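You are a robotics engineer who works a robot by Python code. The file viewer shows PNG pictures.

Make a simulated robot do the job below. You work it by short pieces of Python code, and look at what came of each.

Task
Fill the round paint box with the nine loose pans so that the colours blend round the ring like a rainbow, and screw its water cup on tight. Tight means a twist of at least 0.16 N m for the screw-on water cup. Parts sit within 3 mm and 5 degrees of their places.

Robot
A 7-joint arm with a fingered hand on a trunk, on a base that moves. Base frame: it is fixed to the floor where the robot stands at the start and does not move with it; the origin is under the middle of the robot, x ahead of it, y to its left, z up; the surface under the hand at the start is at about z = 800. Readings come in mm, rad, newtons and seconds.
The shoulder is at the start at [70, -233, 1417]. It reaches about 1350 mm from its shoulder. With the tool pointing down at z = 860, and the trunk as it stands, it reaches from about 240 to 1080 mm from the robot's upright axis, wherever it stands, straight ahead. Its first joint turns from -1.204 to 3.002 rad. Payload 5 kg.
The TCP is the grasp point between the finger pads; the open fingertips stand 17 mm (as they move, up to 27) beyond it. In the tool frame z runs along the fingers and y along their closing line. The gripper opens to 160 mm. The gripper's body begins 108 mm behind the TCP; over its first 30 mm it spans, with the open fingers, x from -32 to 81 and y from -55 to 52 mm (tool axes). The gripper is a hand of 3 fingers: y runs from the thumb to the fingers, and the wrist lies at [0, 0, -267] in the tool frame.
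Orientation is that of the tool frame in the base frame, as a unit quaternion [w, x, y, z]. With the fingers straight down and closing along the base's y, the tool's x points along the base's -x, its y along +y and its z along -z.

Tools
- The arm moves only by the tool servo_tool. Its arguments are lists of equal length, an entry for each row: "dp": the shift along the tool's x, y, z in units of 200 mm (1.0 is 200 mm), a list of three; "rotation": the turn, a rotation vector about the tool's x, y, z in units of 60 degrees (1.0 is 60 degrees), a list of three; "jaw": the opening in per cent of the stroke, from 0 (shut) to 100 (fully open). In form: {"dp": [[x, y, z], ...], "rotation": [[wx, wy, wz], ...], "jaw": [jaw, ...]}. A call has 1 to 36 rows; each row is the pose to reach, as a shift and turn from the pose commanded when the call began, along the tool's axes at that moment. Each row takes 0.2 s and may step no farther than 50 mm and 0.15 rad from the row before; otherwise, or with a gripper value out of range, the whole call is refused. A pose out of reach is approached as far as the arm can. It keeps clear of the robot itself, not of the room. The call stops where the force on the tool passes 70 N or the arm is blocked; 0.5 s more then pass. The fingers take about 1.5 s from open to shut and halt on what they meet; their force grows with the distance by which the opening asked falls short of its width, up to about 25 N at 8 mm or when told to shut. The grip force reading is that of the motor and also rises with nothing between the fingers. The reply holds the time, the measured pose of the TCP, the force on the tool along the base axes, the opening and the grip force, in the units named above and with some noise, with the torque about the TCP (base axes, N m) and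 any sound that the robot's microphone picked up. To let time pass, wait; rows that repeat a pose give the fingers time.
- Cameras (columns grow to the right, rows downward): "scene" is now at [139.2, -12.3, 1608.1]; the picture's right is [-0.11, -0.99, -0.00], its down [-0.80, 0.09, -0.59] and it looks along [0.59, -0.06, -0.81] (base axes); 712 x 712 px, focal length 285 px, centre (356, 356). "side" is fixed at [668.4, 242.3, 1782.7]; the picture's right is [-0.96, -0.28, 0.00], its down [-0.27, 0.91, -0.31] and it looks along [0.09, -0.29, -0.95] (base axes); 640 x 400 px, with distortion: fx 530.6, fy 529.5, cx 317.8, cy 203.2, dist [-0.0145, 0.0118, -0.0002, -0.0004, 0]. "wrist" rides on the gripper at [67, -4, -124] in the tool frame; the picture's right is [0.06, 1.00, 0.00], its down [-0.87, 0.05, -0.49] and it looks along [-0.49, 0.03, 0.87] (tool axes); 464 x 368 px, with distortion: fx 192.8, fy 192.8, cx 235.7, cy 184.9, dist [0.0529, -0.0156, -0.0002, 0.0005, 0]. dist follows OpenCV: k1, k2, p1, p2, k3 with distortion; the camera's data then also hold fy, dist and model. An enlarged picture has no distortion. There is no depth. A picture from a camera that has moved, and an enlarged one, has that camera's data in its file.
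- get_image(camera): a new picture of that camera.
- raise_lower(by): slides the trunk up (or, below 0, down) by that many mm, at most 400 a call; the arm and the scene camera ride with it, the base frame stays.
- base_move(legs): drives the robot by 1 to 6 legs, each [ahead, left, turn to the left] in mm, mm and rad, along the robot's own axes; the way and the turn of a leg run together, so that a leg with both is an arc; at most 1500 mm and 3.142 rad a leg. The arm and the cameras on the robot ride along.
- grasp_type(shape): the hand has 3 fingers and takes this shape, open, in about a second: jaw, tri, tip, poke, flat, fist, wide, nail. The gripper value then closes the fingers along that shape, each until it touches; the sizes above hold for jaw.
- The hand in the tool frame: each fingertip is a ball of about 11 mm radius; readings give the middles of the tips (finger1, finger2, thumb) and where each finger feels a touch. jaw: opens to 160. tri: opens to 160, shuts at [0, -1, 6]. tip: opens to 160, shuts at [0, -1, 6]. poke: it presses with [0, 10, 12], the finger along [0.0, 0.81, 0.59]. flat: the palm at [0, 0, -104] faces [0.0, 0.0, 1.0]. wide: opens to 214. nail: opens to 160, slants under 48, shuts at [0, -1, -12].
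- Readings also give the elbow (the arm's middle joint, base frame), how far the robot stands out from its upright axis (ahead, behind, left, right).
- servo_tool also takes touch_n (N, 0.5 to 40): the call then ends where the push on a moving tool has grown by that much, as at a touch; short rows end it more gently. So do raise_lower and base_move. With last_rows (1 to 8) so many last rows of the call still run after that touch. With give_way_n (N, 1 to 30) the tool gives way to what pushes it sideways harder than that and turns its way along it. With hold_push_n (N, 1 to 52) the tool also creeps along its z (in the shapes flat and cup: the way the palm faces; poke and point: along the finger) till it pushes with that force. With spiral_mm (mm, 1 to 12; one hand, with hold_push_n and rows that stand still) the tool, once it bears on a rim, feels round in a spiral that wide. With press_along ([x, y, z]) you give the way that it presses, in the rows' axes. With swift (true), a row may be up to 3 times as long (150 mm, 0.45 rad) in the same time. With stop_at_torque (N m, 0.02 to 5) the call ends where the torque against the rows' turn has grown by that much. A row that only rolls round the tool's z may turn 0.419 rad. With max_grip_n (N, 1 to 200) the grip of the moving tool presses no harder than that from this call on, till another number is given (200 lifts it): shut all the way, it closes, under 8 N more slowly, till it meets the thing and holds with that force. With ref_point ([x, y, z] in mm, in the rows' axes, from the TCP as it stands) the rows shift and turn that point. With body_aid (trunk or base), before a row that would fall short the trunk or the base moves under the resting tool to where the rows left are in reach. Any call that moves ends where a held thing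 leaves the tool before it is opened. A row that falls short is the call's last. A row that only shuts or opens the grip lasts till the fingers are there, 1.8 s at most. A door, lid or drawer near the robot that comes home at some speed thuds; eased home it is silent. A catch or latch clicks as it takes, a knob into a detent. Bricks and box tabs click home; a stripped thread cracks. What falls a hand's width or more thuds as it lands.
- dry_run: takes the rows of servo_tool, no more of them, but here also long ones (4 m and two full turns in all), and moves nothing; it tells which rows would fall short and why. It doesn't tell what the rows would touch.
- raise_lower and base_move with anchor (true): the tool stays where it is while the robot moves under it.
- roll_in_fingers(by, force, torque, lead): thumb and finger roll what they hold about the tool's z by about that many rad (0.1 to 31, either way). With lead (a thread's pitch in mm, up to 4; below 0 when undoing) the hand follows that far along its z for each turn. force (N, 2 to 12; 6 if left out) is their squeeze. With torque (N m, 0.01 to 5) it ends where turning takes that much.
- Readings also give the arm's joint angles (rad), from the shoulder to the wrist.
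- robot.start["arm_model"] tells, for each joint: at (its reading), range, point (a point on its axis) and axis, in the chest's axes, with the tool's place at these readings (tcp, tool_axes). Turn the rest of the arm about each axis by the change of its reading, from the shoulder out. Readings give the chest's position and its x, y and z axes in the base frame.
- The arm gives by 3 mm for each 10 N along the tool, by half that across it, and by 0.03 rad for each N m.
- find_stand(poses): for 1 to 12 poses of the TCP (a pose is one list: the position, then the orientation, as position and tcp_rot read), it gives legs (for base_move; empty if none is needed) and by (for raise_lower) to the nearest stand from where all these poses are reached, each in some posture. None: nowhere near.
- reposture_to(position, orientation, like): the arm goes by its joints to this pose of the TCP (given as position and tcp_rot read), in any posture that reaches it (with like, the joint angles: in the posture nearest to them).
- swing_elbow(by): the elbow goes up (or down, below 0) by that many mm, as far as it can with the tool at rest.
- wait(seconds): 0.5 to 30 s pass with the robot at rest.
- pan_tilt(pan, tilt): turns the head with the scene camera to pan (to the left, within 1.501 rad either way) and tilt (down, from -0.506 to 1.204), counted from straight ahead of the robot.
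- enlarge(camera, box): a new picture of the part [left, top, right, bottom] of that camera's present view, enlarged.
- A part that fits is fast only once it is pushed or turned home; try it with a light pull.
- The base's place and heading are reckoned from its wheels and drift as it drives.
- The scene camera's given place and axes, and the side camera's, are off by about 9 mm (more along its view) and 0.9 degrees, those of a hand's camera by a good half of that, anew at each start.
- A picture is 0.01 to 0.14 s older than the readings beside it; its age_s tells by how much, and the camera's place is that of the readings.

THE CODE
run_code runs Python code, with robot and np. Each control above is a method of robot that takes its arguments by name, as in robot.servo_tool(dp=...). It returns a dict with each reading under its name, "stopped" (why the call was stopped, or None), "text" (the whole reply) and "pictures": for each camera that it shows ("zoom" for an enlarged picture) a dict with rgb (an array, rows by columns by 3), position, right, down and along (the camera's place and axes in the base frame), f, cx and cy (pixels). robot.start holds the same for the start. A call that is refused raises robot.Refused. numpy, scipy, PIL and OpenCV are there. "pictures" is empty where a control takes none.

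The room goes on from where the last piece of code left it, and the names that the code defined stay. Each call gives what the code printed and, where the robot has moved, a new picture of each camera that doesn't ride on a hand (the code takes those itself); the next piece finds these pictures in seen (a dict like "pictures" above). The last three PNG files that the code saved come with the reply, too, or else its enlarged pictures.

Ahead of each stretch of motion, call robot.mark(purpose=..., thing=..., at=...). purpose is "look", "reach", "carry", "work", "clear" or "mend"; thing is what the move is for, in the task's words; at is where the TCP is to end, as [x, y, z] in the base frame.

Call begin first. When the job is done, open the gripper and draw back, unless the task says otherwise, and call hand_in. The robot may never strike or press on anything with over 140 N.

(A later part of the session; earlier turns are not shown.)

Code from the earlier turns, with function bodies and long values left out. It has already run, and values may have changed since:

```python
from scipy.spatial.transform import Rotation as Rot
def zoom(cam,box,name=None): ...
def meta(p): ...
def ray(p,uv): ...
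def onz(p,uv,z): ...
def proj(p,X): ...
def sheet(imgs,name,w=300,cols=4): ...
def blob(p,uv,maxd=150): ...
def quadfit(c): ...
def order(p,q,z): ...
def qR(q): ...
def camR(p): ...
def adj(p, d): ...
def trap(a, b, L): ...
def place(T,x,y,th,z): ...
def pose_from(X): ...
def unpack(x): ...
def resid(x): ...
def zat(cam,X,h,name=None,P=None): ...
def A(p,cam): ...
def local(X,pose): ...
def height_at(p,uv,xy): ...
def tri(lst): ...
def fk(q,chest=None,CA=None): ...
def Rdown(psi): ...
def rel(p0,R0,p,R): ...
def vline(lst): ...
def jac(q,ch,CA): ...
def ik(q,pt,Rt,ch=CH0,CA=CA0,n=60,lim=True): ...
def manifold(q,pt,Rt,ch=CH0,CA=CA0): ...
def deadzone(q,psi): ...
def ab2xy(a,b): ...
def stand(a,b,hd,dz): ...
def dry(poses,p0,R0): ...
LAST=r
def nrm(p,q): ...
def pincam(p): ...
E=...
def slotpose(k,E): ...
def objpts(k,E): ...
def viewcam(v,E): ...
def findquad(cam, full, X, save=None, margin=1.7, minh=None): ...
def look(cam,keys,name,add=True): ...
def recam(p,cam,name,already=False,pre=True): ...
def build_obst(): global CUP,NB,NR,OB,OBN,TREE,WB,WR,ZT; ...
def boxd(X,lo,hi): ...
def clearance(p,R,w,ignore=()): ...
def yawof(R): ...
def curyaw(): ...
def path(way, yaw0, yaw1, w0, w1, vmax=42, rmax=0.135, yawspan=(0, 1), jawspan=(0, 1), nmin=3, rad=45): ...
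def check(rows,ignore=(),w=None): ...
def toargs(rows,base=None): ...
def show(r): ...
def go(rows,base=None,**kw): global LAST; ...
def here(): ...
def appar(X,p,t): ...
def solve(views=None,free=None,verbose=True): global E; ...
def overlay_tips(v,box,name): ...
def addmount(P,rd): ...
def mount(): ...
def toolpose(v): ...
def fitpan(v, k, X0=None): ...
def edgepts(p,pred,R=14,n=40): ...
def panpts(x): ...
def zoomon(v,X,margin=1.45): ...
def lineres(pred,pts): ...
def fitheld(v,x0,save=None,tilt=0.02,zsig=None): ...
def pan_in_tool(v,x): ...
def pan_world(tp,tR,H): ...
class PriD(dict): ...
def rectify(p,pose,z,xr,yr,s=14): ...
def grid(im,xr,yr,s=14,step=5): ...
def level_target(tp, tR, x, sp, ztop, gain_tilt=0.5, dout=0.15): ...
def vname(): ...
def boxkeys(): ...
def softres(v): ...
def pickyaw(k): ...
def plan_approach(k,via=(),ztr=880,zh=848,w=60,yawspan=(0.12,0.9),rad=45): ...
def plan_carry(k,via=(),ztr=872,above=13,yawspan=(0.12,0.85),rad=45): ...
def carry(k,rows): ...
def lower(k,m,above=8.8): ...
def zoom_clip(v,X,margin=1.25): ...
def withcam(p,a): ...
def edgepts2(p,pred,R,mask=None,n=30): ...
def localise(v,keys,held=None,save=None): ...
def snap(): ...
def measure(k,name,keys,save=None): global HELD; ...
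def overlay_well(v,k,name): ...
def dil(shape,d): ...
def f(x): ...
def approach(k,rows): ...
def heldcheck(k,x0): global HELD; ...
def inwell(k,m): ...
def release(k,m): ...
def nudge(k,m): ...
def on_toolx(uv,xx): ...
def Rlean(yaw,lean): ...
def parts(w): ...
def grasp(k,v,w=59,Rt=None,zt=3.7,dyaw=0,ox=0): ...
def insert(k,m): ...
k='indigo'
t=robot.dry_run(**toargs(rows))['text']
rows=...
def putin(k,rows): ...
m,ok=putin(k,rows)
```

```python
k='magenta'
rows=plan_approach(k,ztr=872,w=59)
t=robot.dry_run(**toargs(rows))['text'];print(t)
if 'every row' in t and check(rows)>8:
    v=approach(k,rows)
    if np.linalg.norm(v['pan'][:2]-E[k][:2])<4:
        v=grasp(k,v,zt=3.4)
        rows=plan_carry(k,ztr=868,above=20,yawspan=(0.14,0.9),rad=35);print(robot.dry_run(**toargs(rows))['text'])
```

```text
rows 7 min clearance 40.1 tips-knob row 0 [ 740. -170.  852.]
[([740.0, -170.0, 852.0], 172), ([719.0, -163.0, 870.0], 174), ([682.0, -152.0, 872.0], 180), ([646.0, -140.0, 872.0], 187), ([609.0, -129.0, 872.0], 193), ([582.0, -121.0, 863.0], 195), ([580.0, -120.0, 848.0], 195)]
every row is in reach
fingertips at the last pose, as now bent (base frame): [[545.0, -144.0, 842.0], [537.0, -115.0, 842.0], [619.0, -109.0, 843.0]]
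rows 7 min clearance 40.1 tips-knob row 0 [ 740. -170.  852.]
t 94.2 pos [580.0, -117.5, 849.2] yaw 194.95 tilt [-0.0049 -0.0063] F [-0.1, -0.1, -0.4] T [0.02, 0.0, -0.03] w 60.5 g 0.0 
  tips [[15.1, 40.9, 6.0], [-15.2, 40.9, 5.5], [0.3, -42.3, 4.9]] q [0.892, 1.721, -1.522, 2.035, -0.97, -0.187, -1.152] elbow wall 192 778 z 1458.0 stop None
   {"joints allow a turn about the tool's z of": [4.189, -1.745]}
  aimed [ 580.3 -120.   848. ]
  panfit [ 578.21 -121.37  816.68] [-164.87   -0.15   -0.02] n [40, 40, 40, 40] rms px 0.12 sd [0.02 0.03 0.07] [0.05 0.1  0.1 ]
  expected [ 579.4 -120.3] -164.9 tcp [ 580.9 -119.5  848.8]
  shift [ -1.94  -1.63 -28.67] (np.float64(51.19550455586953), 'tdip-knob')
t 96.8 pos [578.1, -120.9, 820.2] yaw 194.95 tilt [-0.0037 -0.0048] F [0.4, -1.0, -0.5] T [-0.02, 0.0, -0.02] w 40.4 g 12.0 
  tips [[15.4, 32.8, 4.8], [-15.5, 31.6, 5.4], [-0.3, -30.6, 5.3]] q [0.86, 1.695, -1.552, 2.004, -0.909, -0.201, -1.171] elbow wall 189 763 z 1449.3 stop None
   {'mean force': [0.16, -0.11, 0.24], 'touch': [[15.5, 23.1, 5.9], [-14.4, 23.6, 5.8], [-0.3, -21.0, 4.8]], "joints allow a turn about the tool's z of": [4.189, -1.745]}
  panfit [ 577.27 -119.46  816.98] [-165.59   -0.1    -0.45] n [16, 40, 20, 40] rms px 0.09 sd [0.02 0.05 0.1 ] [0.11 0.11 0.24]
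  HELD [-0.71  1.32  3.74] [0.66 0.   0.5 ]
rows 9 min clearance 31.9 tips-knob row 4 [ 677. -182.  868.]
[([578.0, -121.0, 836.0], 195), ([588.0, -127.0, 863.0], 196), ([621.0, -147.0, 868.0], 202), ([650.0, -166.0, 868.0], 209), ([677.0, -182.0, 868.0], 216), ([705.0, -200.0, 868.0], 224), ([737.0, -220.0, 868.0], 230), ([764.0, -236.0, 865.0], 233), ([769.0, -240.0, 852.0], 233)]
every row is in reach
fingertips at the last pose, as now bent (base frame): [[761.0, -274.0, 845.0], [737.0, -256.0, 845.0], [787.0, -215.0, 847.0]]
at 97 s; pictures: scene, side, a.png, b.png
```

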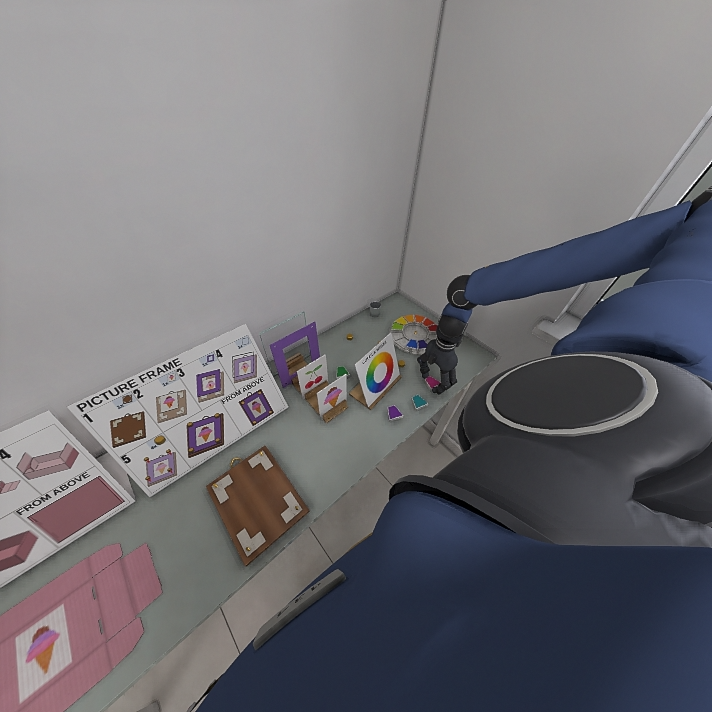

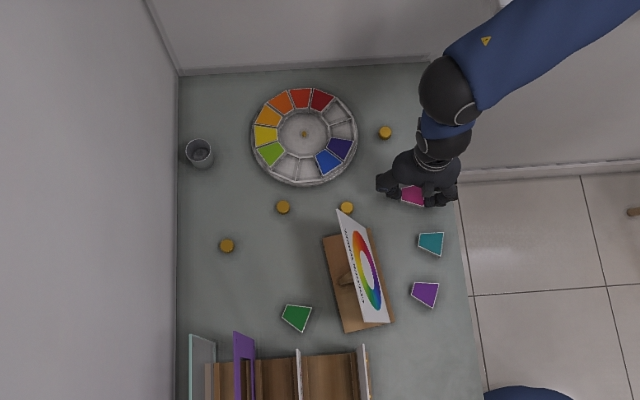

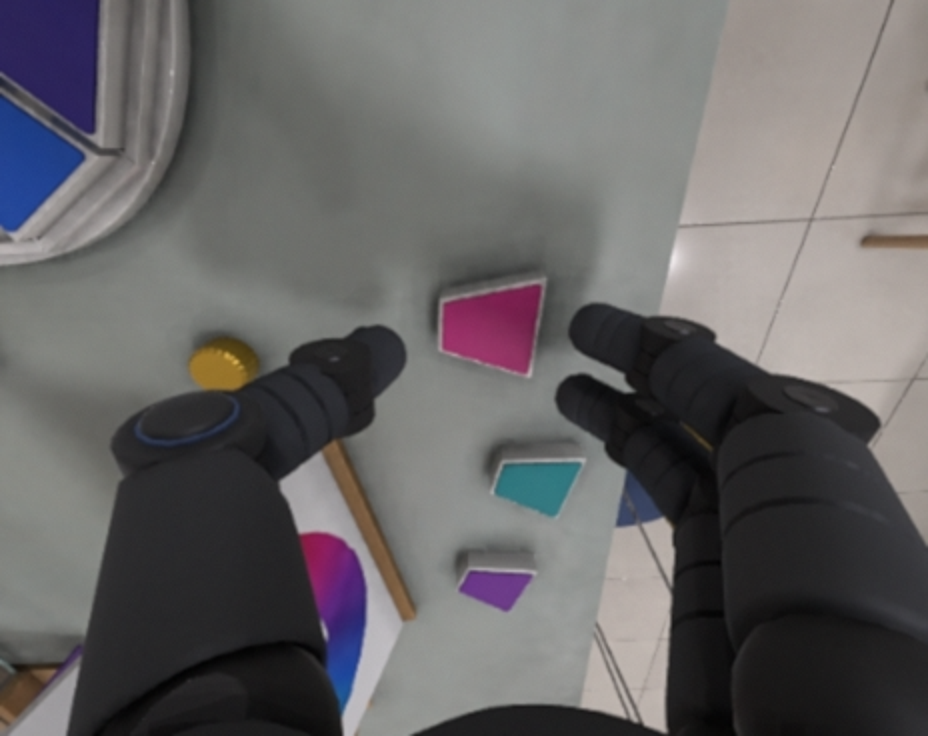

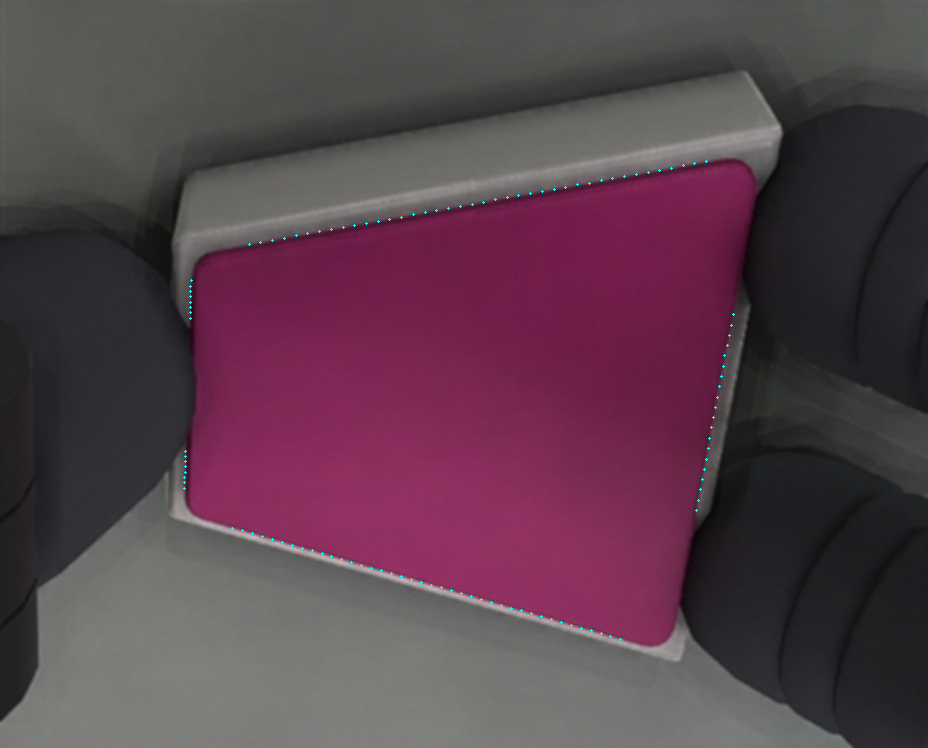

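```python
print(clearance(rows[-1][0]-[0,0,18],Rdown(rows[-1][1]),60))
m,ok=putin(k,rows);print(ok)
```

```text
(np.float64(50.83050537790973), 'cam-rightwall')
t 99.1 pos [769.1, -239.9, 850.9] yaw 232.7 tilt [-0.0025  0.0051] F [-0.2, 0.9, 0.1] T [0.02, -0.01, 0.0] w 40.2 g 12.8 
  tips [[15.2, 31.1, 5.6], [-14.8, 31.9, 5.7], [-0.3, -30.6, 5.3]] q [0.922, 1.555, -1.384, 1.47, -1.107, 0.033, -2.155] elbow wall 195 699 z 1405.9 stop None
   {'touch': [[15.5, 23.4, 5.8], [-14.3, 22.3, 6.3], [0.5, -22.1, 5.3]], "joints allow a turn about the tool's z of": [5.061, -0.698]}
  aimed [ 768.9 -239.6  852.3]
  localise [-0.0478 -0.0196 -0.1371  0.0007  0.0023 -0.0008] {'red': ([30, 30, 30, 30], 0.05), 'yellow': ([30, 30, 30, 30], 0.04), 'blue': ([0, 0, 26, 27], 0.02), 'in_orange': ([30, 30, 30, 30], 0.07), 'in_lime': ([30, 30, 30, 30], 0.03), 'in_redorange': ([30, 30, 30, 30], 0.03), 'in_amber': ([30, 30, 30, 30], 0.1), 'in_indigo': ([0, 30, 30, 30], 0.05)}
  panfit [ 769.12 -240.14  848.25] [-127.62    0.05   -0.14] n [16, 40, 24, 40] rms px 0.14 sd [0.04 0.03 0.08] [0.1  0.19 0.16]
  tcp [ 770.18 -239.87  852.02] held [-0.68  0.86  3.77]
  OFFSET in slot (out,side): top [-1.03  1.16] bottom [-1.07  1.18] yaw 0.19 above seat 19.65
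  shift [ -1.71  -0.31 -11.85]
t 100.1 pos [768.8, -239.1, 838.7] yaw 232.19 tilt [-0.0012  0.0025] F [0.4, 0.9, -0.6] T [-0.03, -0.01, 0.03] w 40.2 g 11.8 
  tips [[15.2, 31.1, 5.6], [-14.8, 31.9, 5.7], [-0.3, -30.6, 5.3]] q [0.908, 1.548, -1.391, 1.463, -1.086, 0.033, -2.145] elbow wall 196 697 z 1404.0 stop None
   {'touch': [[15.0, 23.0, 5.4], [-14.8, 23.2, 6.6], [-0.1, -22.1, 4.6]], "joints allow a turn about the tool's z of": [5.061, -0.698]}
  localise [-0.3835 -1.3868 -0.354  -0.0012  0.0026  0.0003] {'red': ([30, 0, 30, 30], 0.05), 'yellow': ([30, 30, 0, 30], 0.04), 'blue': ([0, 0, 20, 30], 0.02), 'in_orange': ([30, 30, 30, 30], 0.06), 'in_lime': ([30, 30, 30, 30], 0.03), 'in_redorange': ([30, 30, 30, 30], 0.04), 'in_amber': ([30, 30, 30, 30], 0.09), 'in_indigo': ([12, 30, 30, 30], 0.03)}
  panfit [ 767.79 -239.71  836.75] [-128.12    0.     -0.1 ] n [16, 40, 24, 40] rms px 0.15 sd [0.04 0.03 0.09] [0.1  0.19 0.16]
  tcp [ 768.89 -239.48  840.48] held [-0.72  0.86  3.73]
  OFFSET in slot (out,side): top [-0.56 -0.15] bottom [-0.57 -0.12] yaw -0.31 above seat 8.15
  shift [-0.28 -0.56 -6.15]
t 101.5 pos [767.3, -241.3, 834.0] yaw 232.3 tilt [-0.0006  0.0044] F [1.1, 3.9, 0.8] T [0.0, -0.02, 0.03] w 40.3 g 11.8 
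  tips [[15.2, 31.1, 5.6], [-14.8, 31.9, 5.7], [-0.3, -30.6, 5.3]] q [0.899, 1.545, -1.395, 1.457, -1.072, 0.035, -2.149] elbow wall 197 694 z 1403.5 stop None
   {'touch': [[14.7, 23.3, 6.4], [-15.4, 22.9, 5.7], [0.0, -21.6, 4.6]], "joints allow a turn about the tool's z of": [5.061, -0.698]}
  localise [ 0.1     0.0708 -0.8939 -0.0006  0.0024  0.0004] {'red': ([30, 0, 30, 30], 0.04), 'yellow': ([30, 28, 0, 26], 0.03), 'blue': ([0, 0, 16, 30], 0.07), 'in_orange': ([30, 30, 9, 30], 0.05), 'in_lime': ([30, 27, 17, 30], 0.03), 'in_redorange': ([30, 30, 30, 30], 0.03), 'in_amber': ([30, 30, 28, 29], 0.13), 'in_indigo': ([30, 30, 30, 30], 0.04)}
  panfit [ 766.89 -240.46  830.62] [-127.84    0.09   -0.76] n [16, 40, 24, 40] rms px 0.13 sd [0.04 0.03 0.09] [0.1  0.18 0.16]
  tcp [ 767.99 -240.29  834.26] held [-0.76  0.81  3.64]
  OFFSET in slot (out,side): top [ 0.59 -0.4 ] bottom [ 0.44 -0.25] yaw -0.03 above seat 2.02
t 103.6 pos [768.1, -240.9, 836.5] yaw 232.19 tilt [-0.0012  0.0025] F [-0.3, -0.2, -0.5] T [0.01, -0.04, 0.01] w 57.8 g 0.1 
  tips [[15.5, 39.1, 6.5], [-15.7, 39.3, 6.5], [0.3, -41.2, 5.8]] q [0.901, 1.546, -1.393, 1.459, -1.077, 0.035, -2.147] elbow wall 195 698 z 1401.8 stop None
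   {"joints allow a turn about the tool's z of": [5.061, -0.698]}
  localise [-0.051  -0.8352 -1.3909 -0.0012  0.0026  0.0015] {'red': ([30, 30, 30, 30], 0.03), 'yellow': ([30, 30, 0, 27], 0.04), 'blue': ([6, 0, 23, 30], 0.03), 'in_orange': ([30, 30, 21, 30], 0.06), 'in_lime': ([30, 28, 20, 30], 0.03), 'in_redorange': ([30, 30, 30, 30], 0.04), 'in_amber': ([30, 30, 30, 30], 0.12), 'in_indigo': ([30, 30, 30, 30], 0.04)}
  panfit [ 767.46 -240.76  828.58] [232.19   0.05  -0.28] n [40, 40, 40, 40] rms px 0.14 sd [0.03 0.02 0.06] [0.06 0.15 0.12]
  SEATED: offset [0.48 0.23] dz -0.03
True
at 104 s; pictures: scene, side, a.png, b.png, c.png
```

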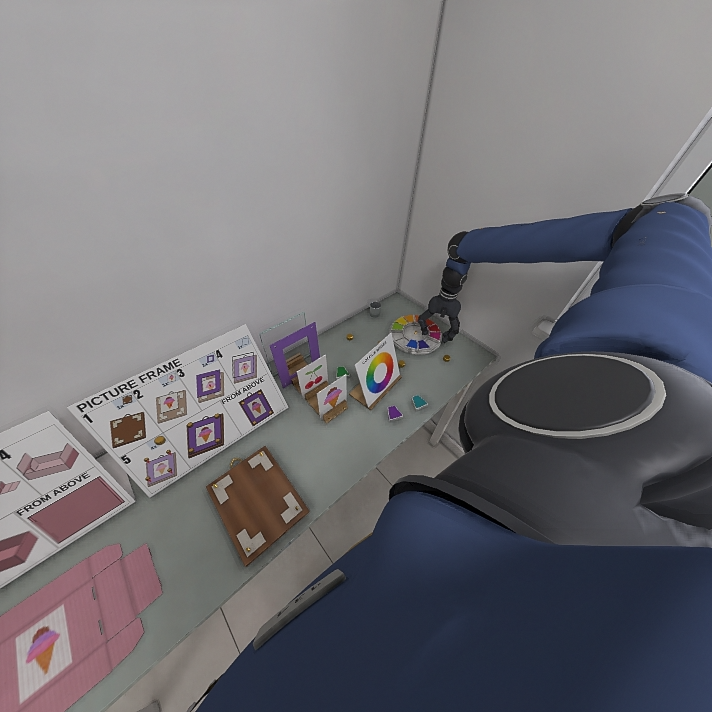

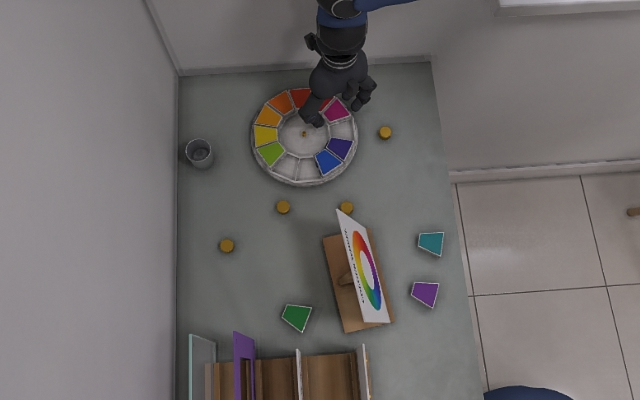

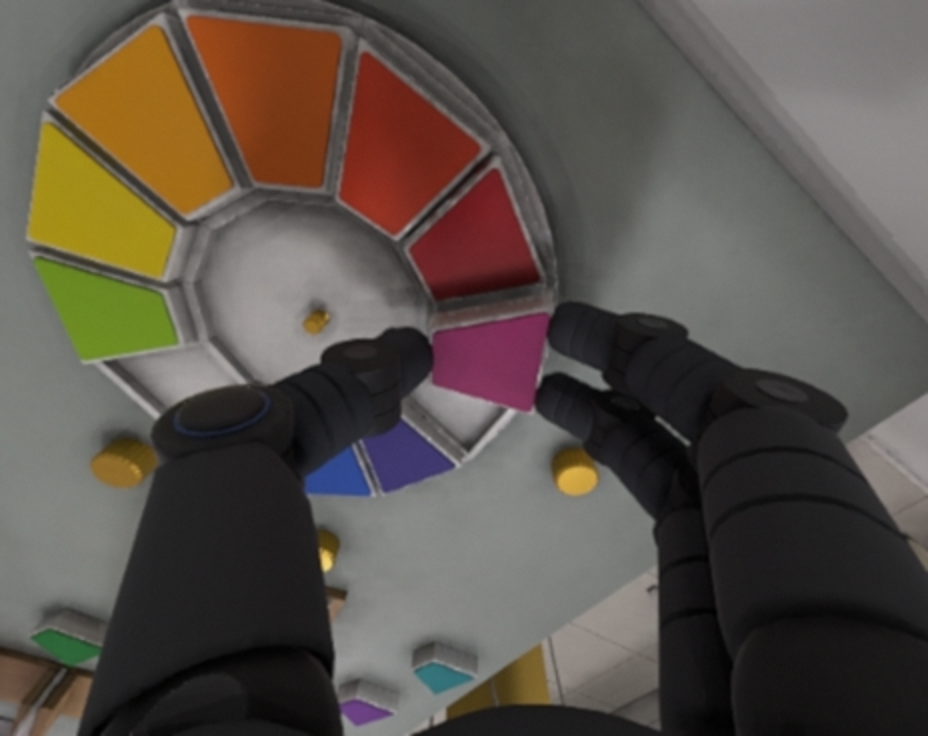

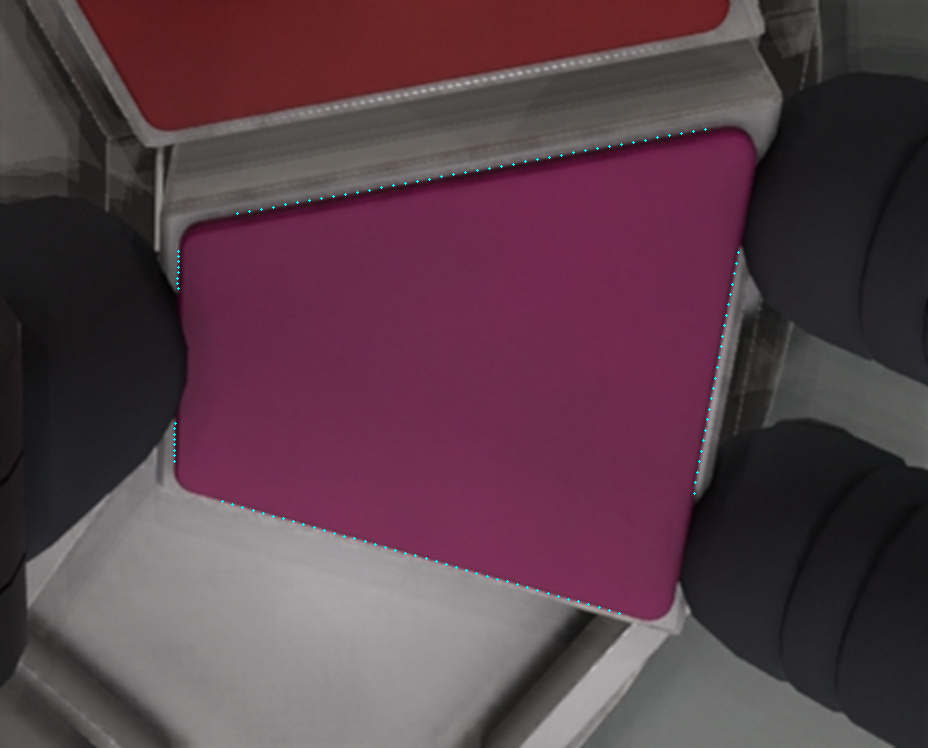

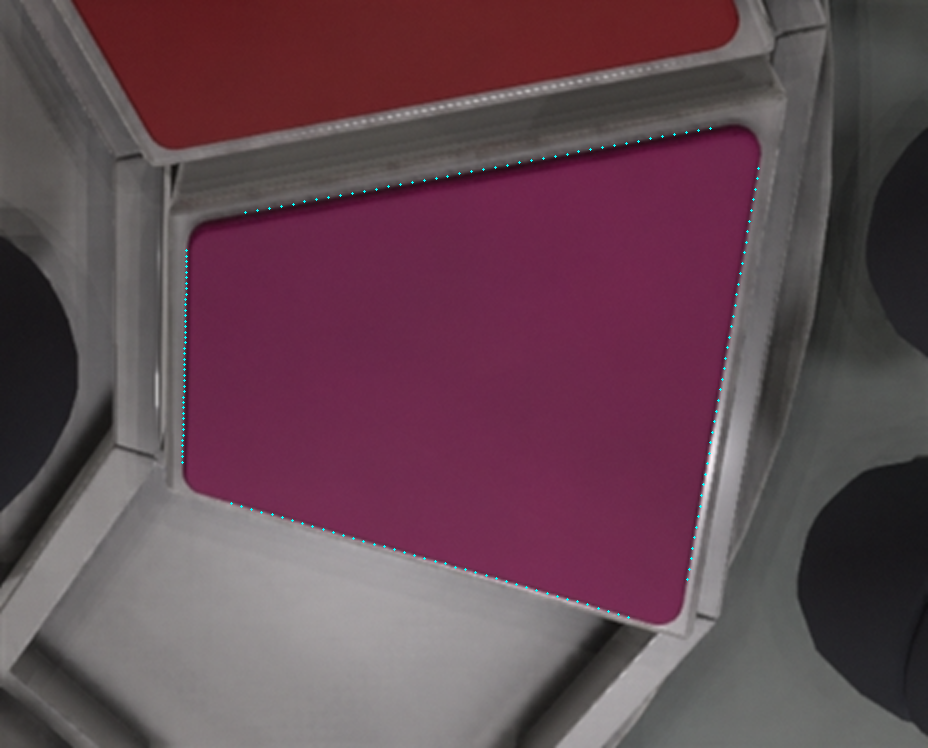

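```python
k='violet'
rows=plan_approach(k,via=[[545,-85,872]],ztr=872,w=58,yawspan=(0.08,0.6),rad=70)
print([round(clearance(p,Rdown(y),58)[0]) for p,y,_ in rows],clearance(np.r_[E[k][:2],820],Rdown(E[k][2]),58))
t=robot.dry_run(**toargs(rows))['text'];print(t)
```

```text
rows 14 min clearance 22.4 ttip-card row 13 [514.  56. 848.]
[([768.0, -241.0, 853.0], 232), ([746.0, -225.0, 869.0], 230), ([715.0, -204.0, 872.0], 223), ([690.0, -187.0, 872.0], 215), ([668.0, -171.0, 872.0], 208), ([646.0, -156.0, 872.0], 200), ([623.0, -140.0, 872.0], 192), ([597.0, -121.0, 872.0], 185), ([567.0, -93.0, 872.0], 179), ([544.0, -59.0, 872.0], 179), ([530.0, -20.0, 872.0], 179), ([521.0, 21.0, 871.0], 179), ([514.0, 52.0, 863.0], 179), ([514.0, 56.0, 848.0], 179)]
[50, 40, 36, 36, 38, 54, 58, 60, 66, 60, 53, 41, 29, 22] (np.float64(14.571523006278804), 'tdip-card')
every row is in reach
fingertips at the last pose, as now bent (base frame): [[470.0, 40.0, 841.0], [470.0, 70.0, 841.0], [551.0, 53.0, 842.0]]
at 104 s; pictures: scene, side
```

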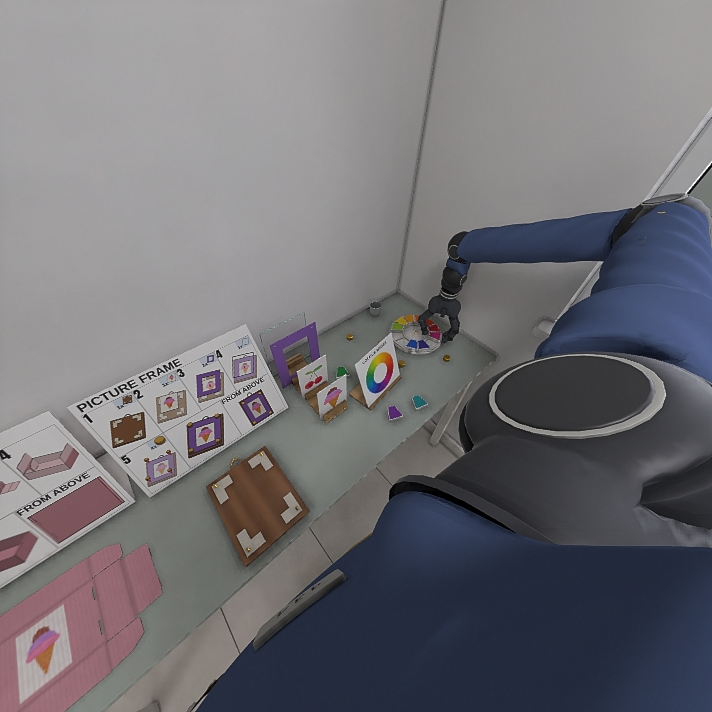

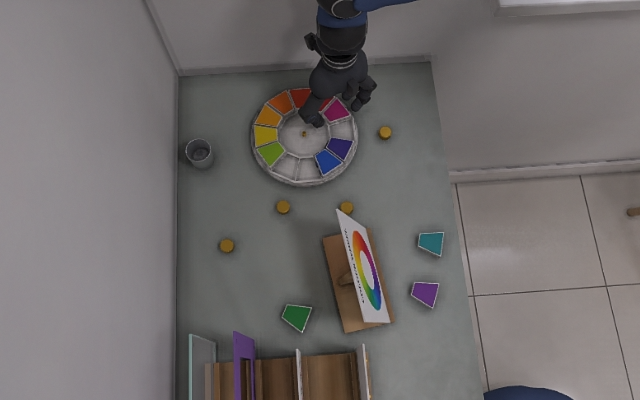

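```python
v=approach(k,rows)
if np.linalg.norm(v['pan'][:2]-E[k][:2])<4:
    v=grasp(k,v,w=57,zt=3.4)
    rows=plan_carry(k,via=[[545,-85,870]],ztr=868,above=20,yawspan=(0.45,0.92),rad=70);print([round(clearance(p,Rdown(y),45)[0]) for p,y,_ in rows]);print(robot.dry_run(**toargs(rows))['text'])
```

```text
t 106.8 pos [510.1, 52.9, 849.1] yaw 179.03 tilt [ 0.0014 -0.0014] F [1.2, 0.7, 0.4] T [0.0, 0.02, -0.01] w 57.6 g 0.0 
  tips [[15.5, 39.1, 6.5], [-15.7, 39.3, 6.5], [0.3, -41.2, 5.8]] q [0.918, 1.532, -1.529, 2.293, -1.107, -0.417, -0.475] elbow wall 193 693 z 1396.7 stop None
   {"joints allow a turn about the tool's z of": [3.491, -2.443]}
  aimed [513.5  55.5 848. ]
  panfit [512.11  56.26 815.85] [178.74  -0.06  -0.02] n [40, 40, 40, 40] rms px 0.08 sd [0.01 0.03 0.07] [0.05 0.08 0.1 ]
  expected [512.5  55.6] 178.7 tcp [511.2  53.  848.4]
  shift [  1.72   3.24 -29.18] (np.float64(14.047010784819909), 'tdip-card')
t 109.1 pos [511.6, 56.4, 818.9] yaw 178.54 tilt [0.0001 0.0057] F [-0.5, 0.3, -0.3] T [0.02, 0.01, -0.04] w 41.2 g 11.6 
  tips [[15.6, 32.0, 5.3], [-15.4, 31.4, 5.6], [-0.4, -30.3, 5.1]] q [0.878, 1.503, -1.548, 2.25, -1.04, -0.442, -0.506] elbow wall 198 682 z 1385.5 stop None
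   {'mean force': [-0.15, 0.4, 1.4], 'touch': [[14.4, 23.8, 6.2], [-15.3, 25.3, 7.5], [0.3, -20.2, 4.5]], "joints allow a turn about the tool's z of": [3.491, -2.443]}
  panfit [511.04  56.2  817.23] [178.67  -0.05  -0.61] n [16, 40, 19, 40] rms px 0.1 sd [0.02 0.06 0.1 ] [0.1  0.1  0.23]
  HELD [1.24 1.5  2.18] [ 0.55  0.39 -0.08]
rows 12 min clearance 24.2 ttip-card row 0 [512.  56. 835.]
[([512.0, 56.0, 835.0], 179), ([515.0, 41.0, 860.0], 179), ([524.0, 3.0, 868.0], 179), ([534.0, -35.0, 869.0], 179), ([552.0, -71.0, 870.0], 179), ([578.0, -102.0, 870.0], 180), ([610.0, -125.0, 869.0], 185), ([644.0, -146.0, 869.0], 191), ([678.0, -167.0, 869.0], 196), ([712.0, -188.0, 868.0], 201), ([739.0, -204.0, 863.0], 202), ([745.0, -208.0, 851.0], 202)]
[24, 37, 51, 61, 64, 68, 57, 61, 38, 32, 37, 32]
every row is in reach
fingertips at the last pose, as now bent (base frame): [[722.0, -232.0, 845.0], [711.0, -204.0, 845.0], [775.0, -194.0, 846.0]]
at 109 s; pictures: scene, side, a.png, b.png
```

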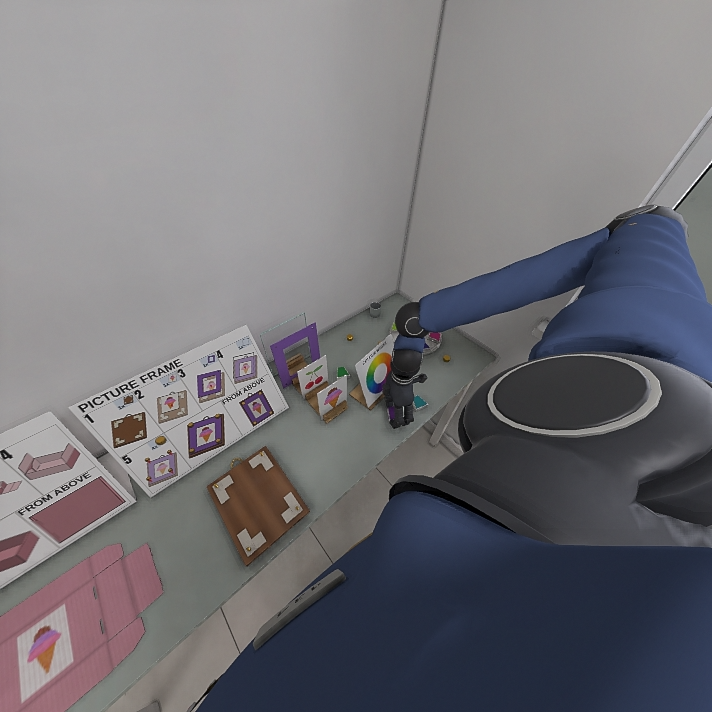

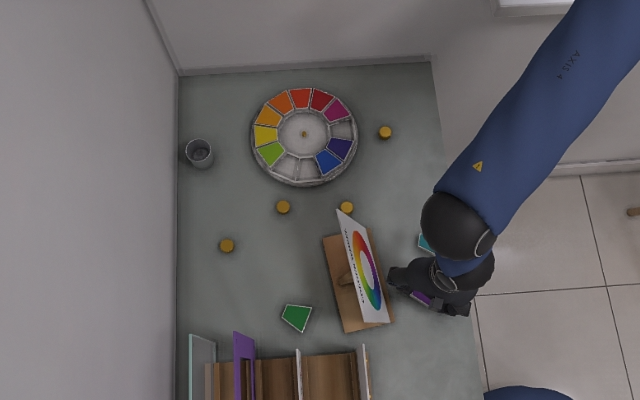

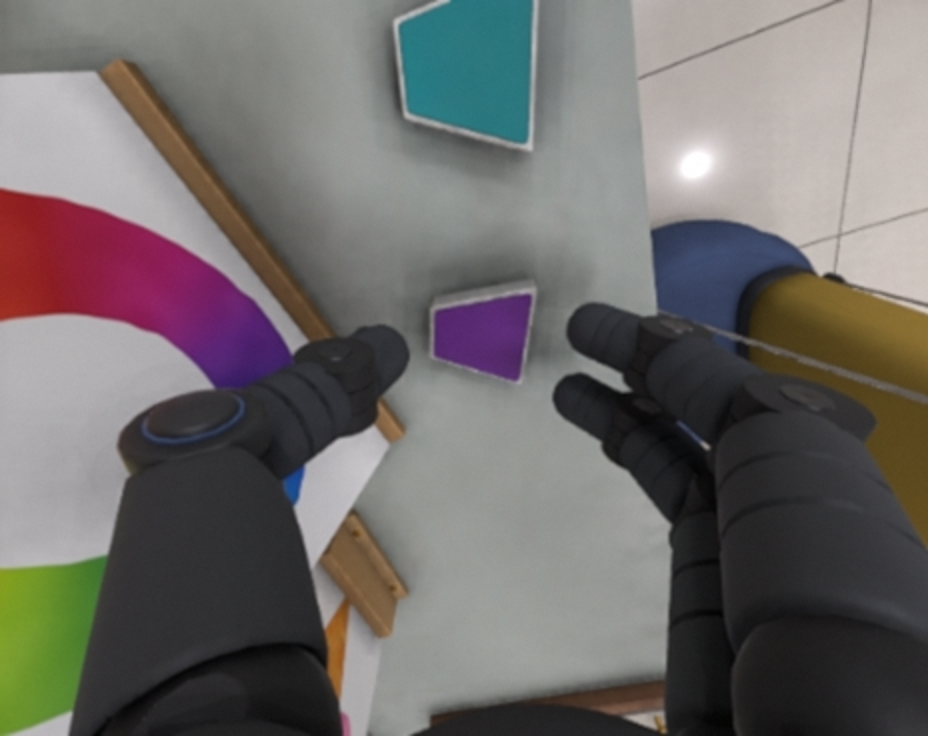

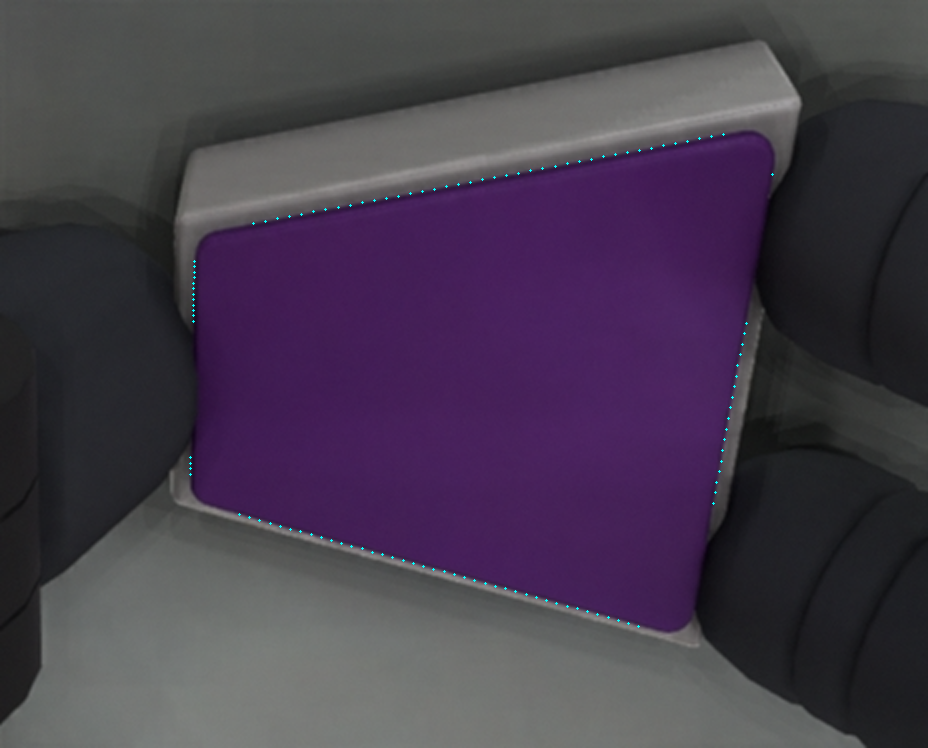

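```python
m,ok=putin(k,rows);print(ok)
```

```text
t 112.0 pos [745.9, -205.8, 850.7] yaw 202.18 tilt [-0.0017  0.0011] F [0.1, 0.7, -1.1] T [0.0, -0.01, 0.0] w 40.3 g 12.2 
  tips [[15.6, 32.0, 5.3], [-15.4, 31.4, 5.6], [-0.4, -30.3, 5.1]] q [0.963, 1.573, -1.445, 1.576, -1.087, -0.007, -1.539] elbow wall 194 708 z 1415.0 stop None
   {'touch': [[15.4, 23.5, 6.0], [-14.8, 23.6, 5.7], [0.0, -21.7, 5.2]], "joints allow a turn about the tool's z of": [4.538, -1.396]}
  aimed [ 745.  -207.6  850.8]
  localise [-0.7916 -1.0255 -0.6477 -0.0004  0.0028 -0.0004] {'red': ([30, 30, 30, 30], 0.05), 'yellow': ([30, 30, 30, 30], 0.06), 'blue': ([0, 28, 30, 30], 0.06), 'in_orange': ([30, 30, 30, 30], 0.04), 'in_lime': ([26, 30, 24, 0], 0.06), 'in_redorange': ([30, 30, 30, 30], 0.02), 'in_amber': ([30, 30, 30, 30], 0.06), 'in_indigo': ([18, 30, 24, 0], 0.02), 'in_magenta': ([30, 30, 30, 30], 0.02)}
  panfit [ 745.94 -208.33  848.62] [-157.68    0.43   -0.14] n [17, 40, 21, 40] rms px 0.1 sd [0.03 0.06 0.11] [0.1  0.11 0.23]
  tcp [ 746.68 -206.66  851.05] held [1.27 1.31 2.43]
  OFFSET in slot (out,side): top [-2.07 -0.23] bottom [-2.16 -0.33] yaw 0.13 above seat 20.02
  shift [ -2.07  -1.13 -12.22]
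t 113.3 pos [745.3, -207.3, 838.5] yaw 202.17 tilt [ 0.0033 -0.0094] F [0.2, -0.2, -0.4] T [-0.02, -0.05, -0.02] w 40.3 g 12.2 
  tips [[15.6, 32.0, 5.3], [-15.4, 31.4, 5.6], [-0.4, -30.3, 5.1]] q [0.948, 1.566, -1.454, 1.574, -1.063, -0.023, -1.534] elbow wall 194 707 z 1413.8 stop None
   {'touch': [[14.6, 24.1, 5.7], [-14.8, 23.0, 6.1], [0.0, -22.2, 4.5]], "joints allow a turn about the tool's z of": [4.538, -1.396]}
  localise [-1.306   0.2397 -0.8164  0.001   0.0023  0.0004] {'red': ([30, 30, 30, 30], 0.07), 'yellow': ([30, 30, 28, 30], 0.04), 'blue': ([17, 30, 30, 30], 0.06), 'in_orange': ([30, 30, 30, 30], 0.03), 'in_lime': ([19, 30, 30, 0], 0.06), 'in_redorange': ([30, 30, 22, 30], 0.03), 'in_amber': ([30, 30, 0, 30], 0.1), 'in_indigo': ([29, 30, 30, 0], 0.03), 'in_magenta': ([30, 30, 30, 30], 0.03)}
  panfit [ 744.6  -209.21  836.59] [-157.68   -0.16   -0.47] n [17, 40, 21, 40] rms px 0.11 sd [0.03 0.05 0.11] [0.1  0.11 0.24]
  tcp [ 745.34 -207.52  839.06] held [1.25 1.32 2.48]
  OFFSET in slot (out,side): top [-0.5   0.07] bottom [-0.6   0.16] yaw 0.13 above seat 7.99
  shift [-0.63 -0.11 -5.99]
t 114.5 pos [744.2, -207.2, 831.3] yaw 202.17 tilt [ 0.0016 -0.0083] F [0.7, -0.5, 1.3] T [0.08, 0.03, 0.01] w 40.3 g 12.5 
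  tips [[15.6, 32.0, 5.3], [-15.4, 31.4, 5.6], [-0.4, -30.3, 5.1]] q [0.942, 1.562, -1.457, 1.571, -1.054, -0.023, -1.534] elbow wall 193 703 z 1411.6 stop None
   {'touch': [[15.1, 23.3, 7.5], [-14.7, 25.0, 7.2], [-0.2, -22.2, 5.0]], "joints allow a turn about the tool's z of": [4.538, -1.396]}
  localise [-0.5492  0.0621 -0.5089 -0.0001  0.0025  0.0004] {'red': ([30, 30, 30, 30], 0.06), 'yellow': ([30, 27, 16, 30], 0.04), 'blue': ([30, 30, 30, 30], 0.04), 'in_orange': ([30, 30, 26, 30], 0.05), 'in_lime': ([19, 30, 30, 7], 0.04), 'in_redorange': ([30, 30, 0, 30], 0.03), 'in_amber': ([30, 27, 0, 25], 0.09), 'in_indigo': ([30, 30, 30, 30], 0.04), 'in_magenta': ([30, 0, 30, 30], 0.02)}
  panfit [ 743.86 -208.95  831.15] [-157.7    -0.07   -0.42] n [17, 40, 21, 40] rms px 0.1 sd [0.03 0.05 0.11] [0.1  0.11 0.24]
  tcp [ 744.61 -207.27  833.57] held [1.25 1.32 2.44]
  OFFSET in slot (out,side): top [ 0.09 -0.44] bottom [-0.01 -0.38] yaw 0.11 above seat 2.54
t 116.4 pos [746.3, -207.3, 835.2] yaw 202.17 tilt [ 0.0033 -0.0094] F [0.2, -0.5, 0.1] T [-0.03, -0.03, -0.02] w 58.0 g 0.1 
  tips [[14.7, 40.7, 5.6], [-14.8, 40.2, 5.9], [-0.3, -41.0, 5.3]] q [0.942, 1.562, -1.456, 1.571, -1.056, -0.023, -1.534] elbow wall 193 703 z 1411.6 stop None
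   {"joints allow a turn about the tool's z of": [4.538, -1.396]}
  localise [-0.5285 -0.6259 -0.9823  0.0008  0.0019 -0.0004] {'red': ([30, 30, 30, 30], 0.06), 'yellow': ([30, 29, 20, 30], 0.03), 'blue': ([30, 30, 30, 30], 0.04), 'in_orange': ([30, 30, 28, 30], 0.05), 'in_lime': ([14, 30, 22, 0], 0.05), 'in_redorange': ([30, 30, 0, 30], 0.03), 'in_amber': ([30, 29, 0, 27], 0.07), 'in_indigo': ([30, 30, 30, 30], 0.04), 'in_magenta': ([30, 30, 30, 30], 0.02)}
  panfit [ 744.13 -209.08  828.63] [202.21  -0.22  -0.04] n [40, 40, 40, 40] rms px 0.11 sd [0.02 0.03 0.06] [0.06 0.1  0.17]
  SEATED: offset [-0.11 -0.22] dz 0.03
True
at 116 s; pictures: scene, side, a.png, b.png, c.png
```

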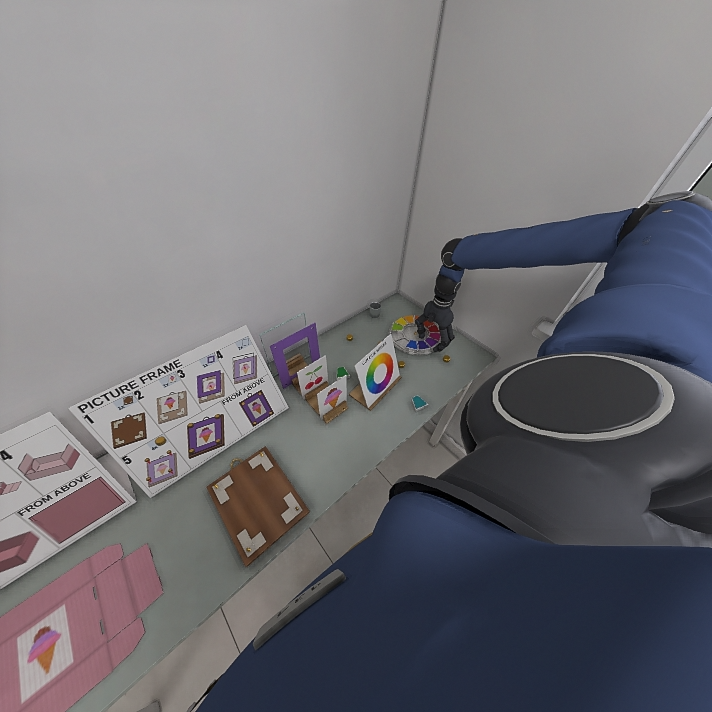

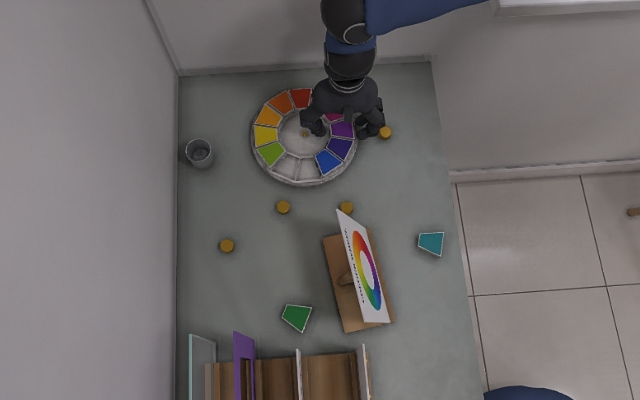

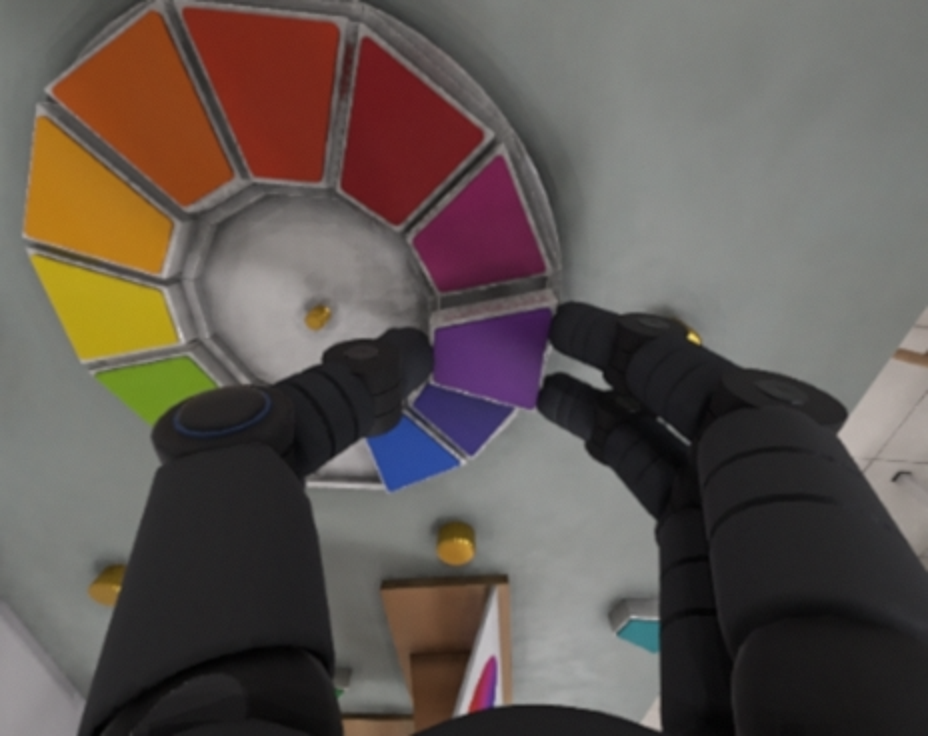

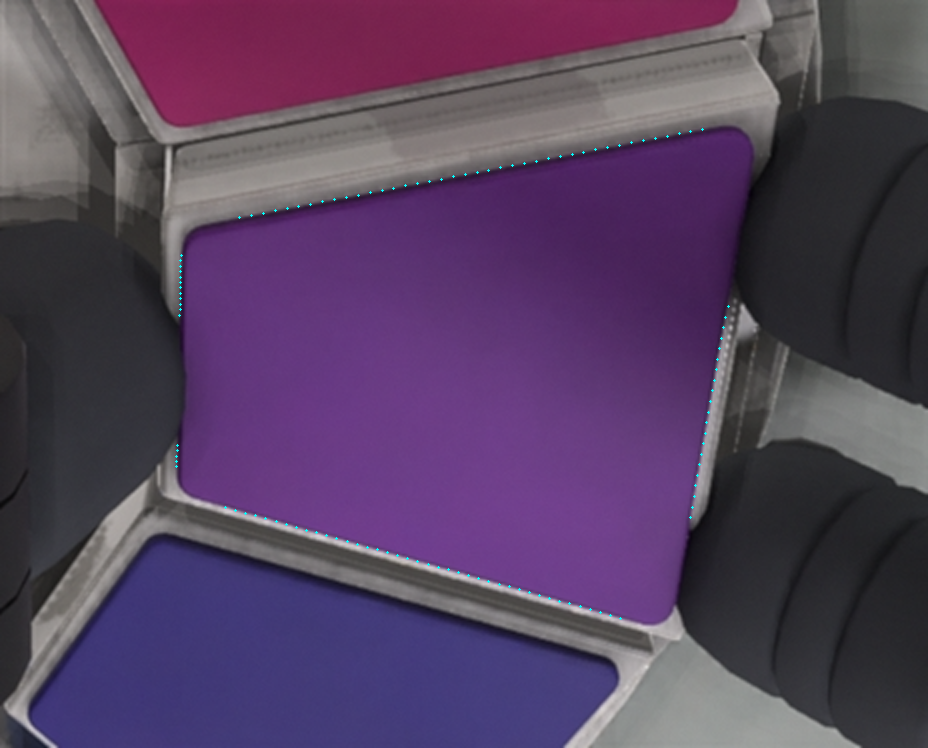

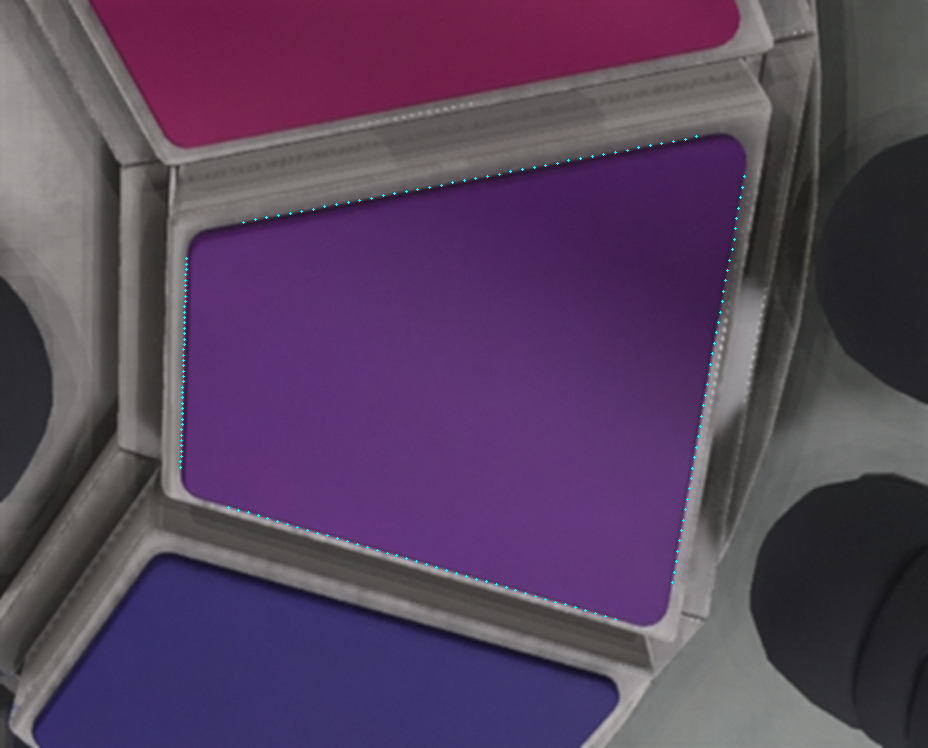

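```python
k='teal'
rows=plan_approach(k,ztr=870,w=59)
t=robot.dry_run(**toargs(rows))['text'];print(t)
if 'every row' in t and check(rows)>15:
    v=approach(k,rows)
    if np.linalg.norm(v['pan'][:2]-E[k][:2])<4:
        v=grasp(k,v,zt=3.7)
        rows=plan_carry(k,via=[[650,-150,870]],ztr=868,above=20,yawspan=(0.25,0.92),rad=70);print([round(clearance(p,Rdown(y),45)[0]) for p,y,_ in rows]);print(robot.dry_run(**toargs(rows))['text'])
```

```text
rows 10 min clearance 26.8 tips-knob row 0 [ 746. -207.  850.]
[([746.0, -207.0, 850.0], 202), ([729.0, -194.0, 868.0], 202), ([699.0, -172.0, 870.0], 200), ([669.0, -149.0, 870.0], 197), ([639.0, -126.0, 870.0], 194), ([609.0, -104.0, 870.0], 191), ([579.0, -81.0, 870.0], 188), ([549.0, -58.0, 870.0], 186), ([526.0, -41.0, 862.0], 185), ([524.0, -39.0, 848.0], 185)]
every row is in reach
fingertips at the last pose, as now bent (base frame): [[483.0, -56.0, 843.0], [480.0, -27.0, 843.0], [562.0, -34.0, 843.0]]
rows 10 min clearance 26.8 tips-knob row 0 [ 746. -207.  850.]
t 118.9 pos [521.2, -38.4, 848.7] yaw 185.19 tilt [-0.0017  0.007 ] F [-0.3, 0.0, -0.5] T [-0.02, -0.01, 0.0] w 58.1 g 0.0 
  tips [[14.7, 40.7, 5.6], [-14.8, 40.2, 5.9], [-0.3, -41.0, 5.3]] q [0.876, 1.686, -1.541, 2.211, -0.97, -0.314, -0.817] elbow wall 192 760 z 1446.6 stop None
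   {"joints allow a turn about the tool's z of": [3.84, -2.094]}
  aimed [523.8 -39.2 848. ]
  panfit [523.05 -38.08 816.78] [-174.68   -0.15   -0.03] n [40, 40, 40, 40] rms px 0.11 sd [0.01 0.03 0.07] [0.05 0.09 0.1 ]
  expected [522.8 -39.3] -174.7 tcp [522.8 -37.6 849.1]
  shift [  1.1   -0.44 -28.63] (np.float64(46.95746602778197), 'tdip-cardbase')
t 121.5 pos [521.7, -39.6, 821.1] yaw 185.19 tilt [-0.0085 -0.0004] F [-0.6, 0.7, -0.9] T [0.02, 0.01, 0.0] w 40.6 g 11.7 
  tips [[14.8, 31.9, 6.4], [-15.0, 32.4, 5.4], [-0.3, -30.7, 5.2]] q [0.846, 1.649, -1.562, 2.173, -0.932, -0.337, -0.833] elbow wall 190 746 z 1433.0 stop None
   {'mean force': [0.17, -0.15, -0.11], 'touch': [[15.0, 23.7, 6.1], [-15.6, 23.8, 6.2], [-0.4, -20.8, 5.2]], "joints allow a turn about the tool's z of": [3.84, -2.094]}
  panfit [520.99 -39.18 816.38] [-174.62    0.16   -0.54] n [13, 40, 16, 40] rms px 0.1 sd [0.02 0.06 0.11] [0.12 0.1  0.27]
  HELD [0.03 1.56 4.52] [ 0.93  0.04 -0.21]
rows 14 min clearance 30.1 tips-knob row 13 [ 786. -113.  853.]
[([522.0, -40.0, 838.0], 185), ([536.0, -52.0, 862.0], 185), ([567.0, -78.0, 868.0], 184), ([590.0, -99.0, 869.0], 177), ([608.0, -113.0, 869.0], 169), ([626.0, -124.0, 869.0], 161), ([644.0, -131.0, 870.0], 154), ([662.0, -136.0, 870.0], 146), ([681.0, -137.0, 869.0], 139), ([701.0, -135.0, 869.0], 131), ([722.0, -130.0, 869.0], 123), ([748.0, -123.0, 868.0], 116), ([778.0, -115.0, 864.0], 112), ([786.0, -113.0, 853.0], 112)]
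[62, 63, 55, 58, 58, 66, 65, 54, 43, 35, 37, 40, 42, 30]
every row is in reach
fingertips at the last pose, as now bent (base frame): [[761.0, -88.0, 847.0], [789.0, -77.0, 847.0], [798.0, -141.0, 848.0]]
at 122 s; pictures: scene, side, a.png, b.png
```

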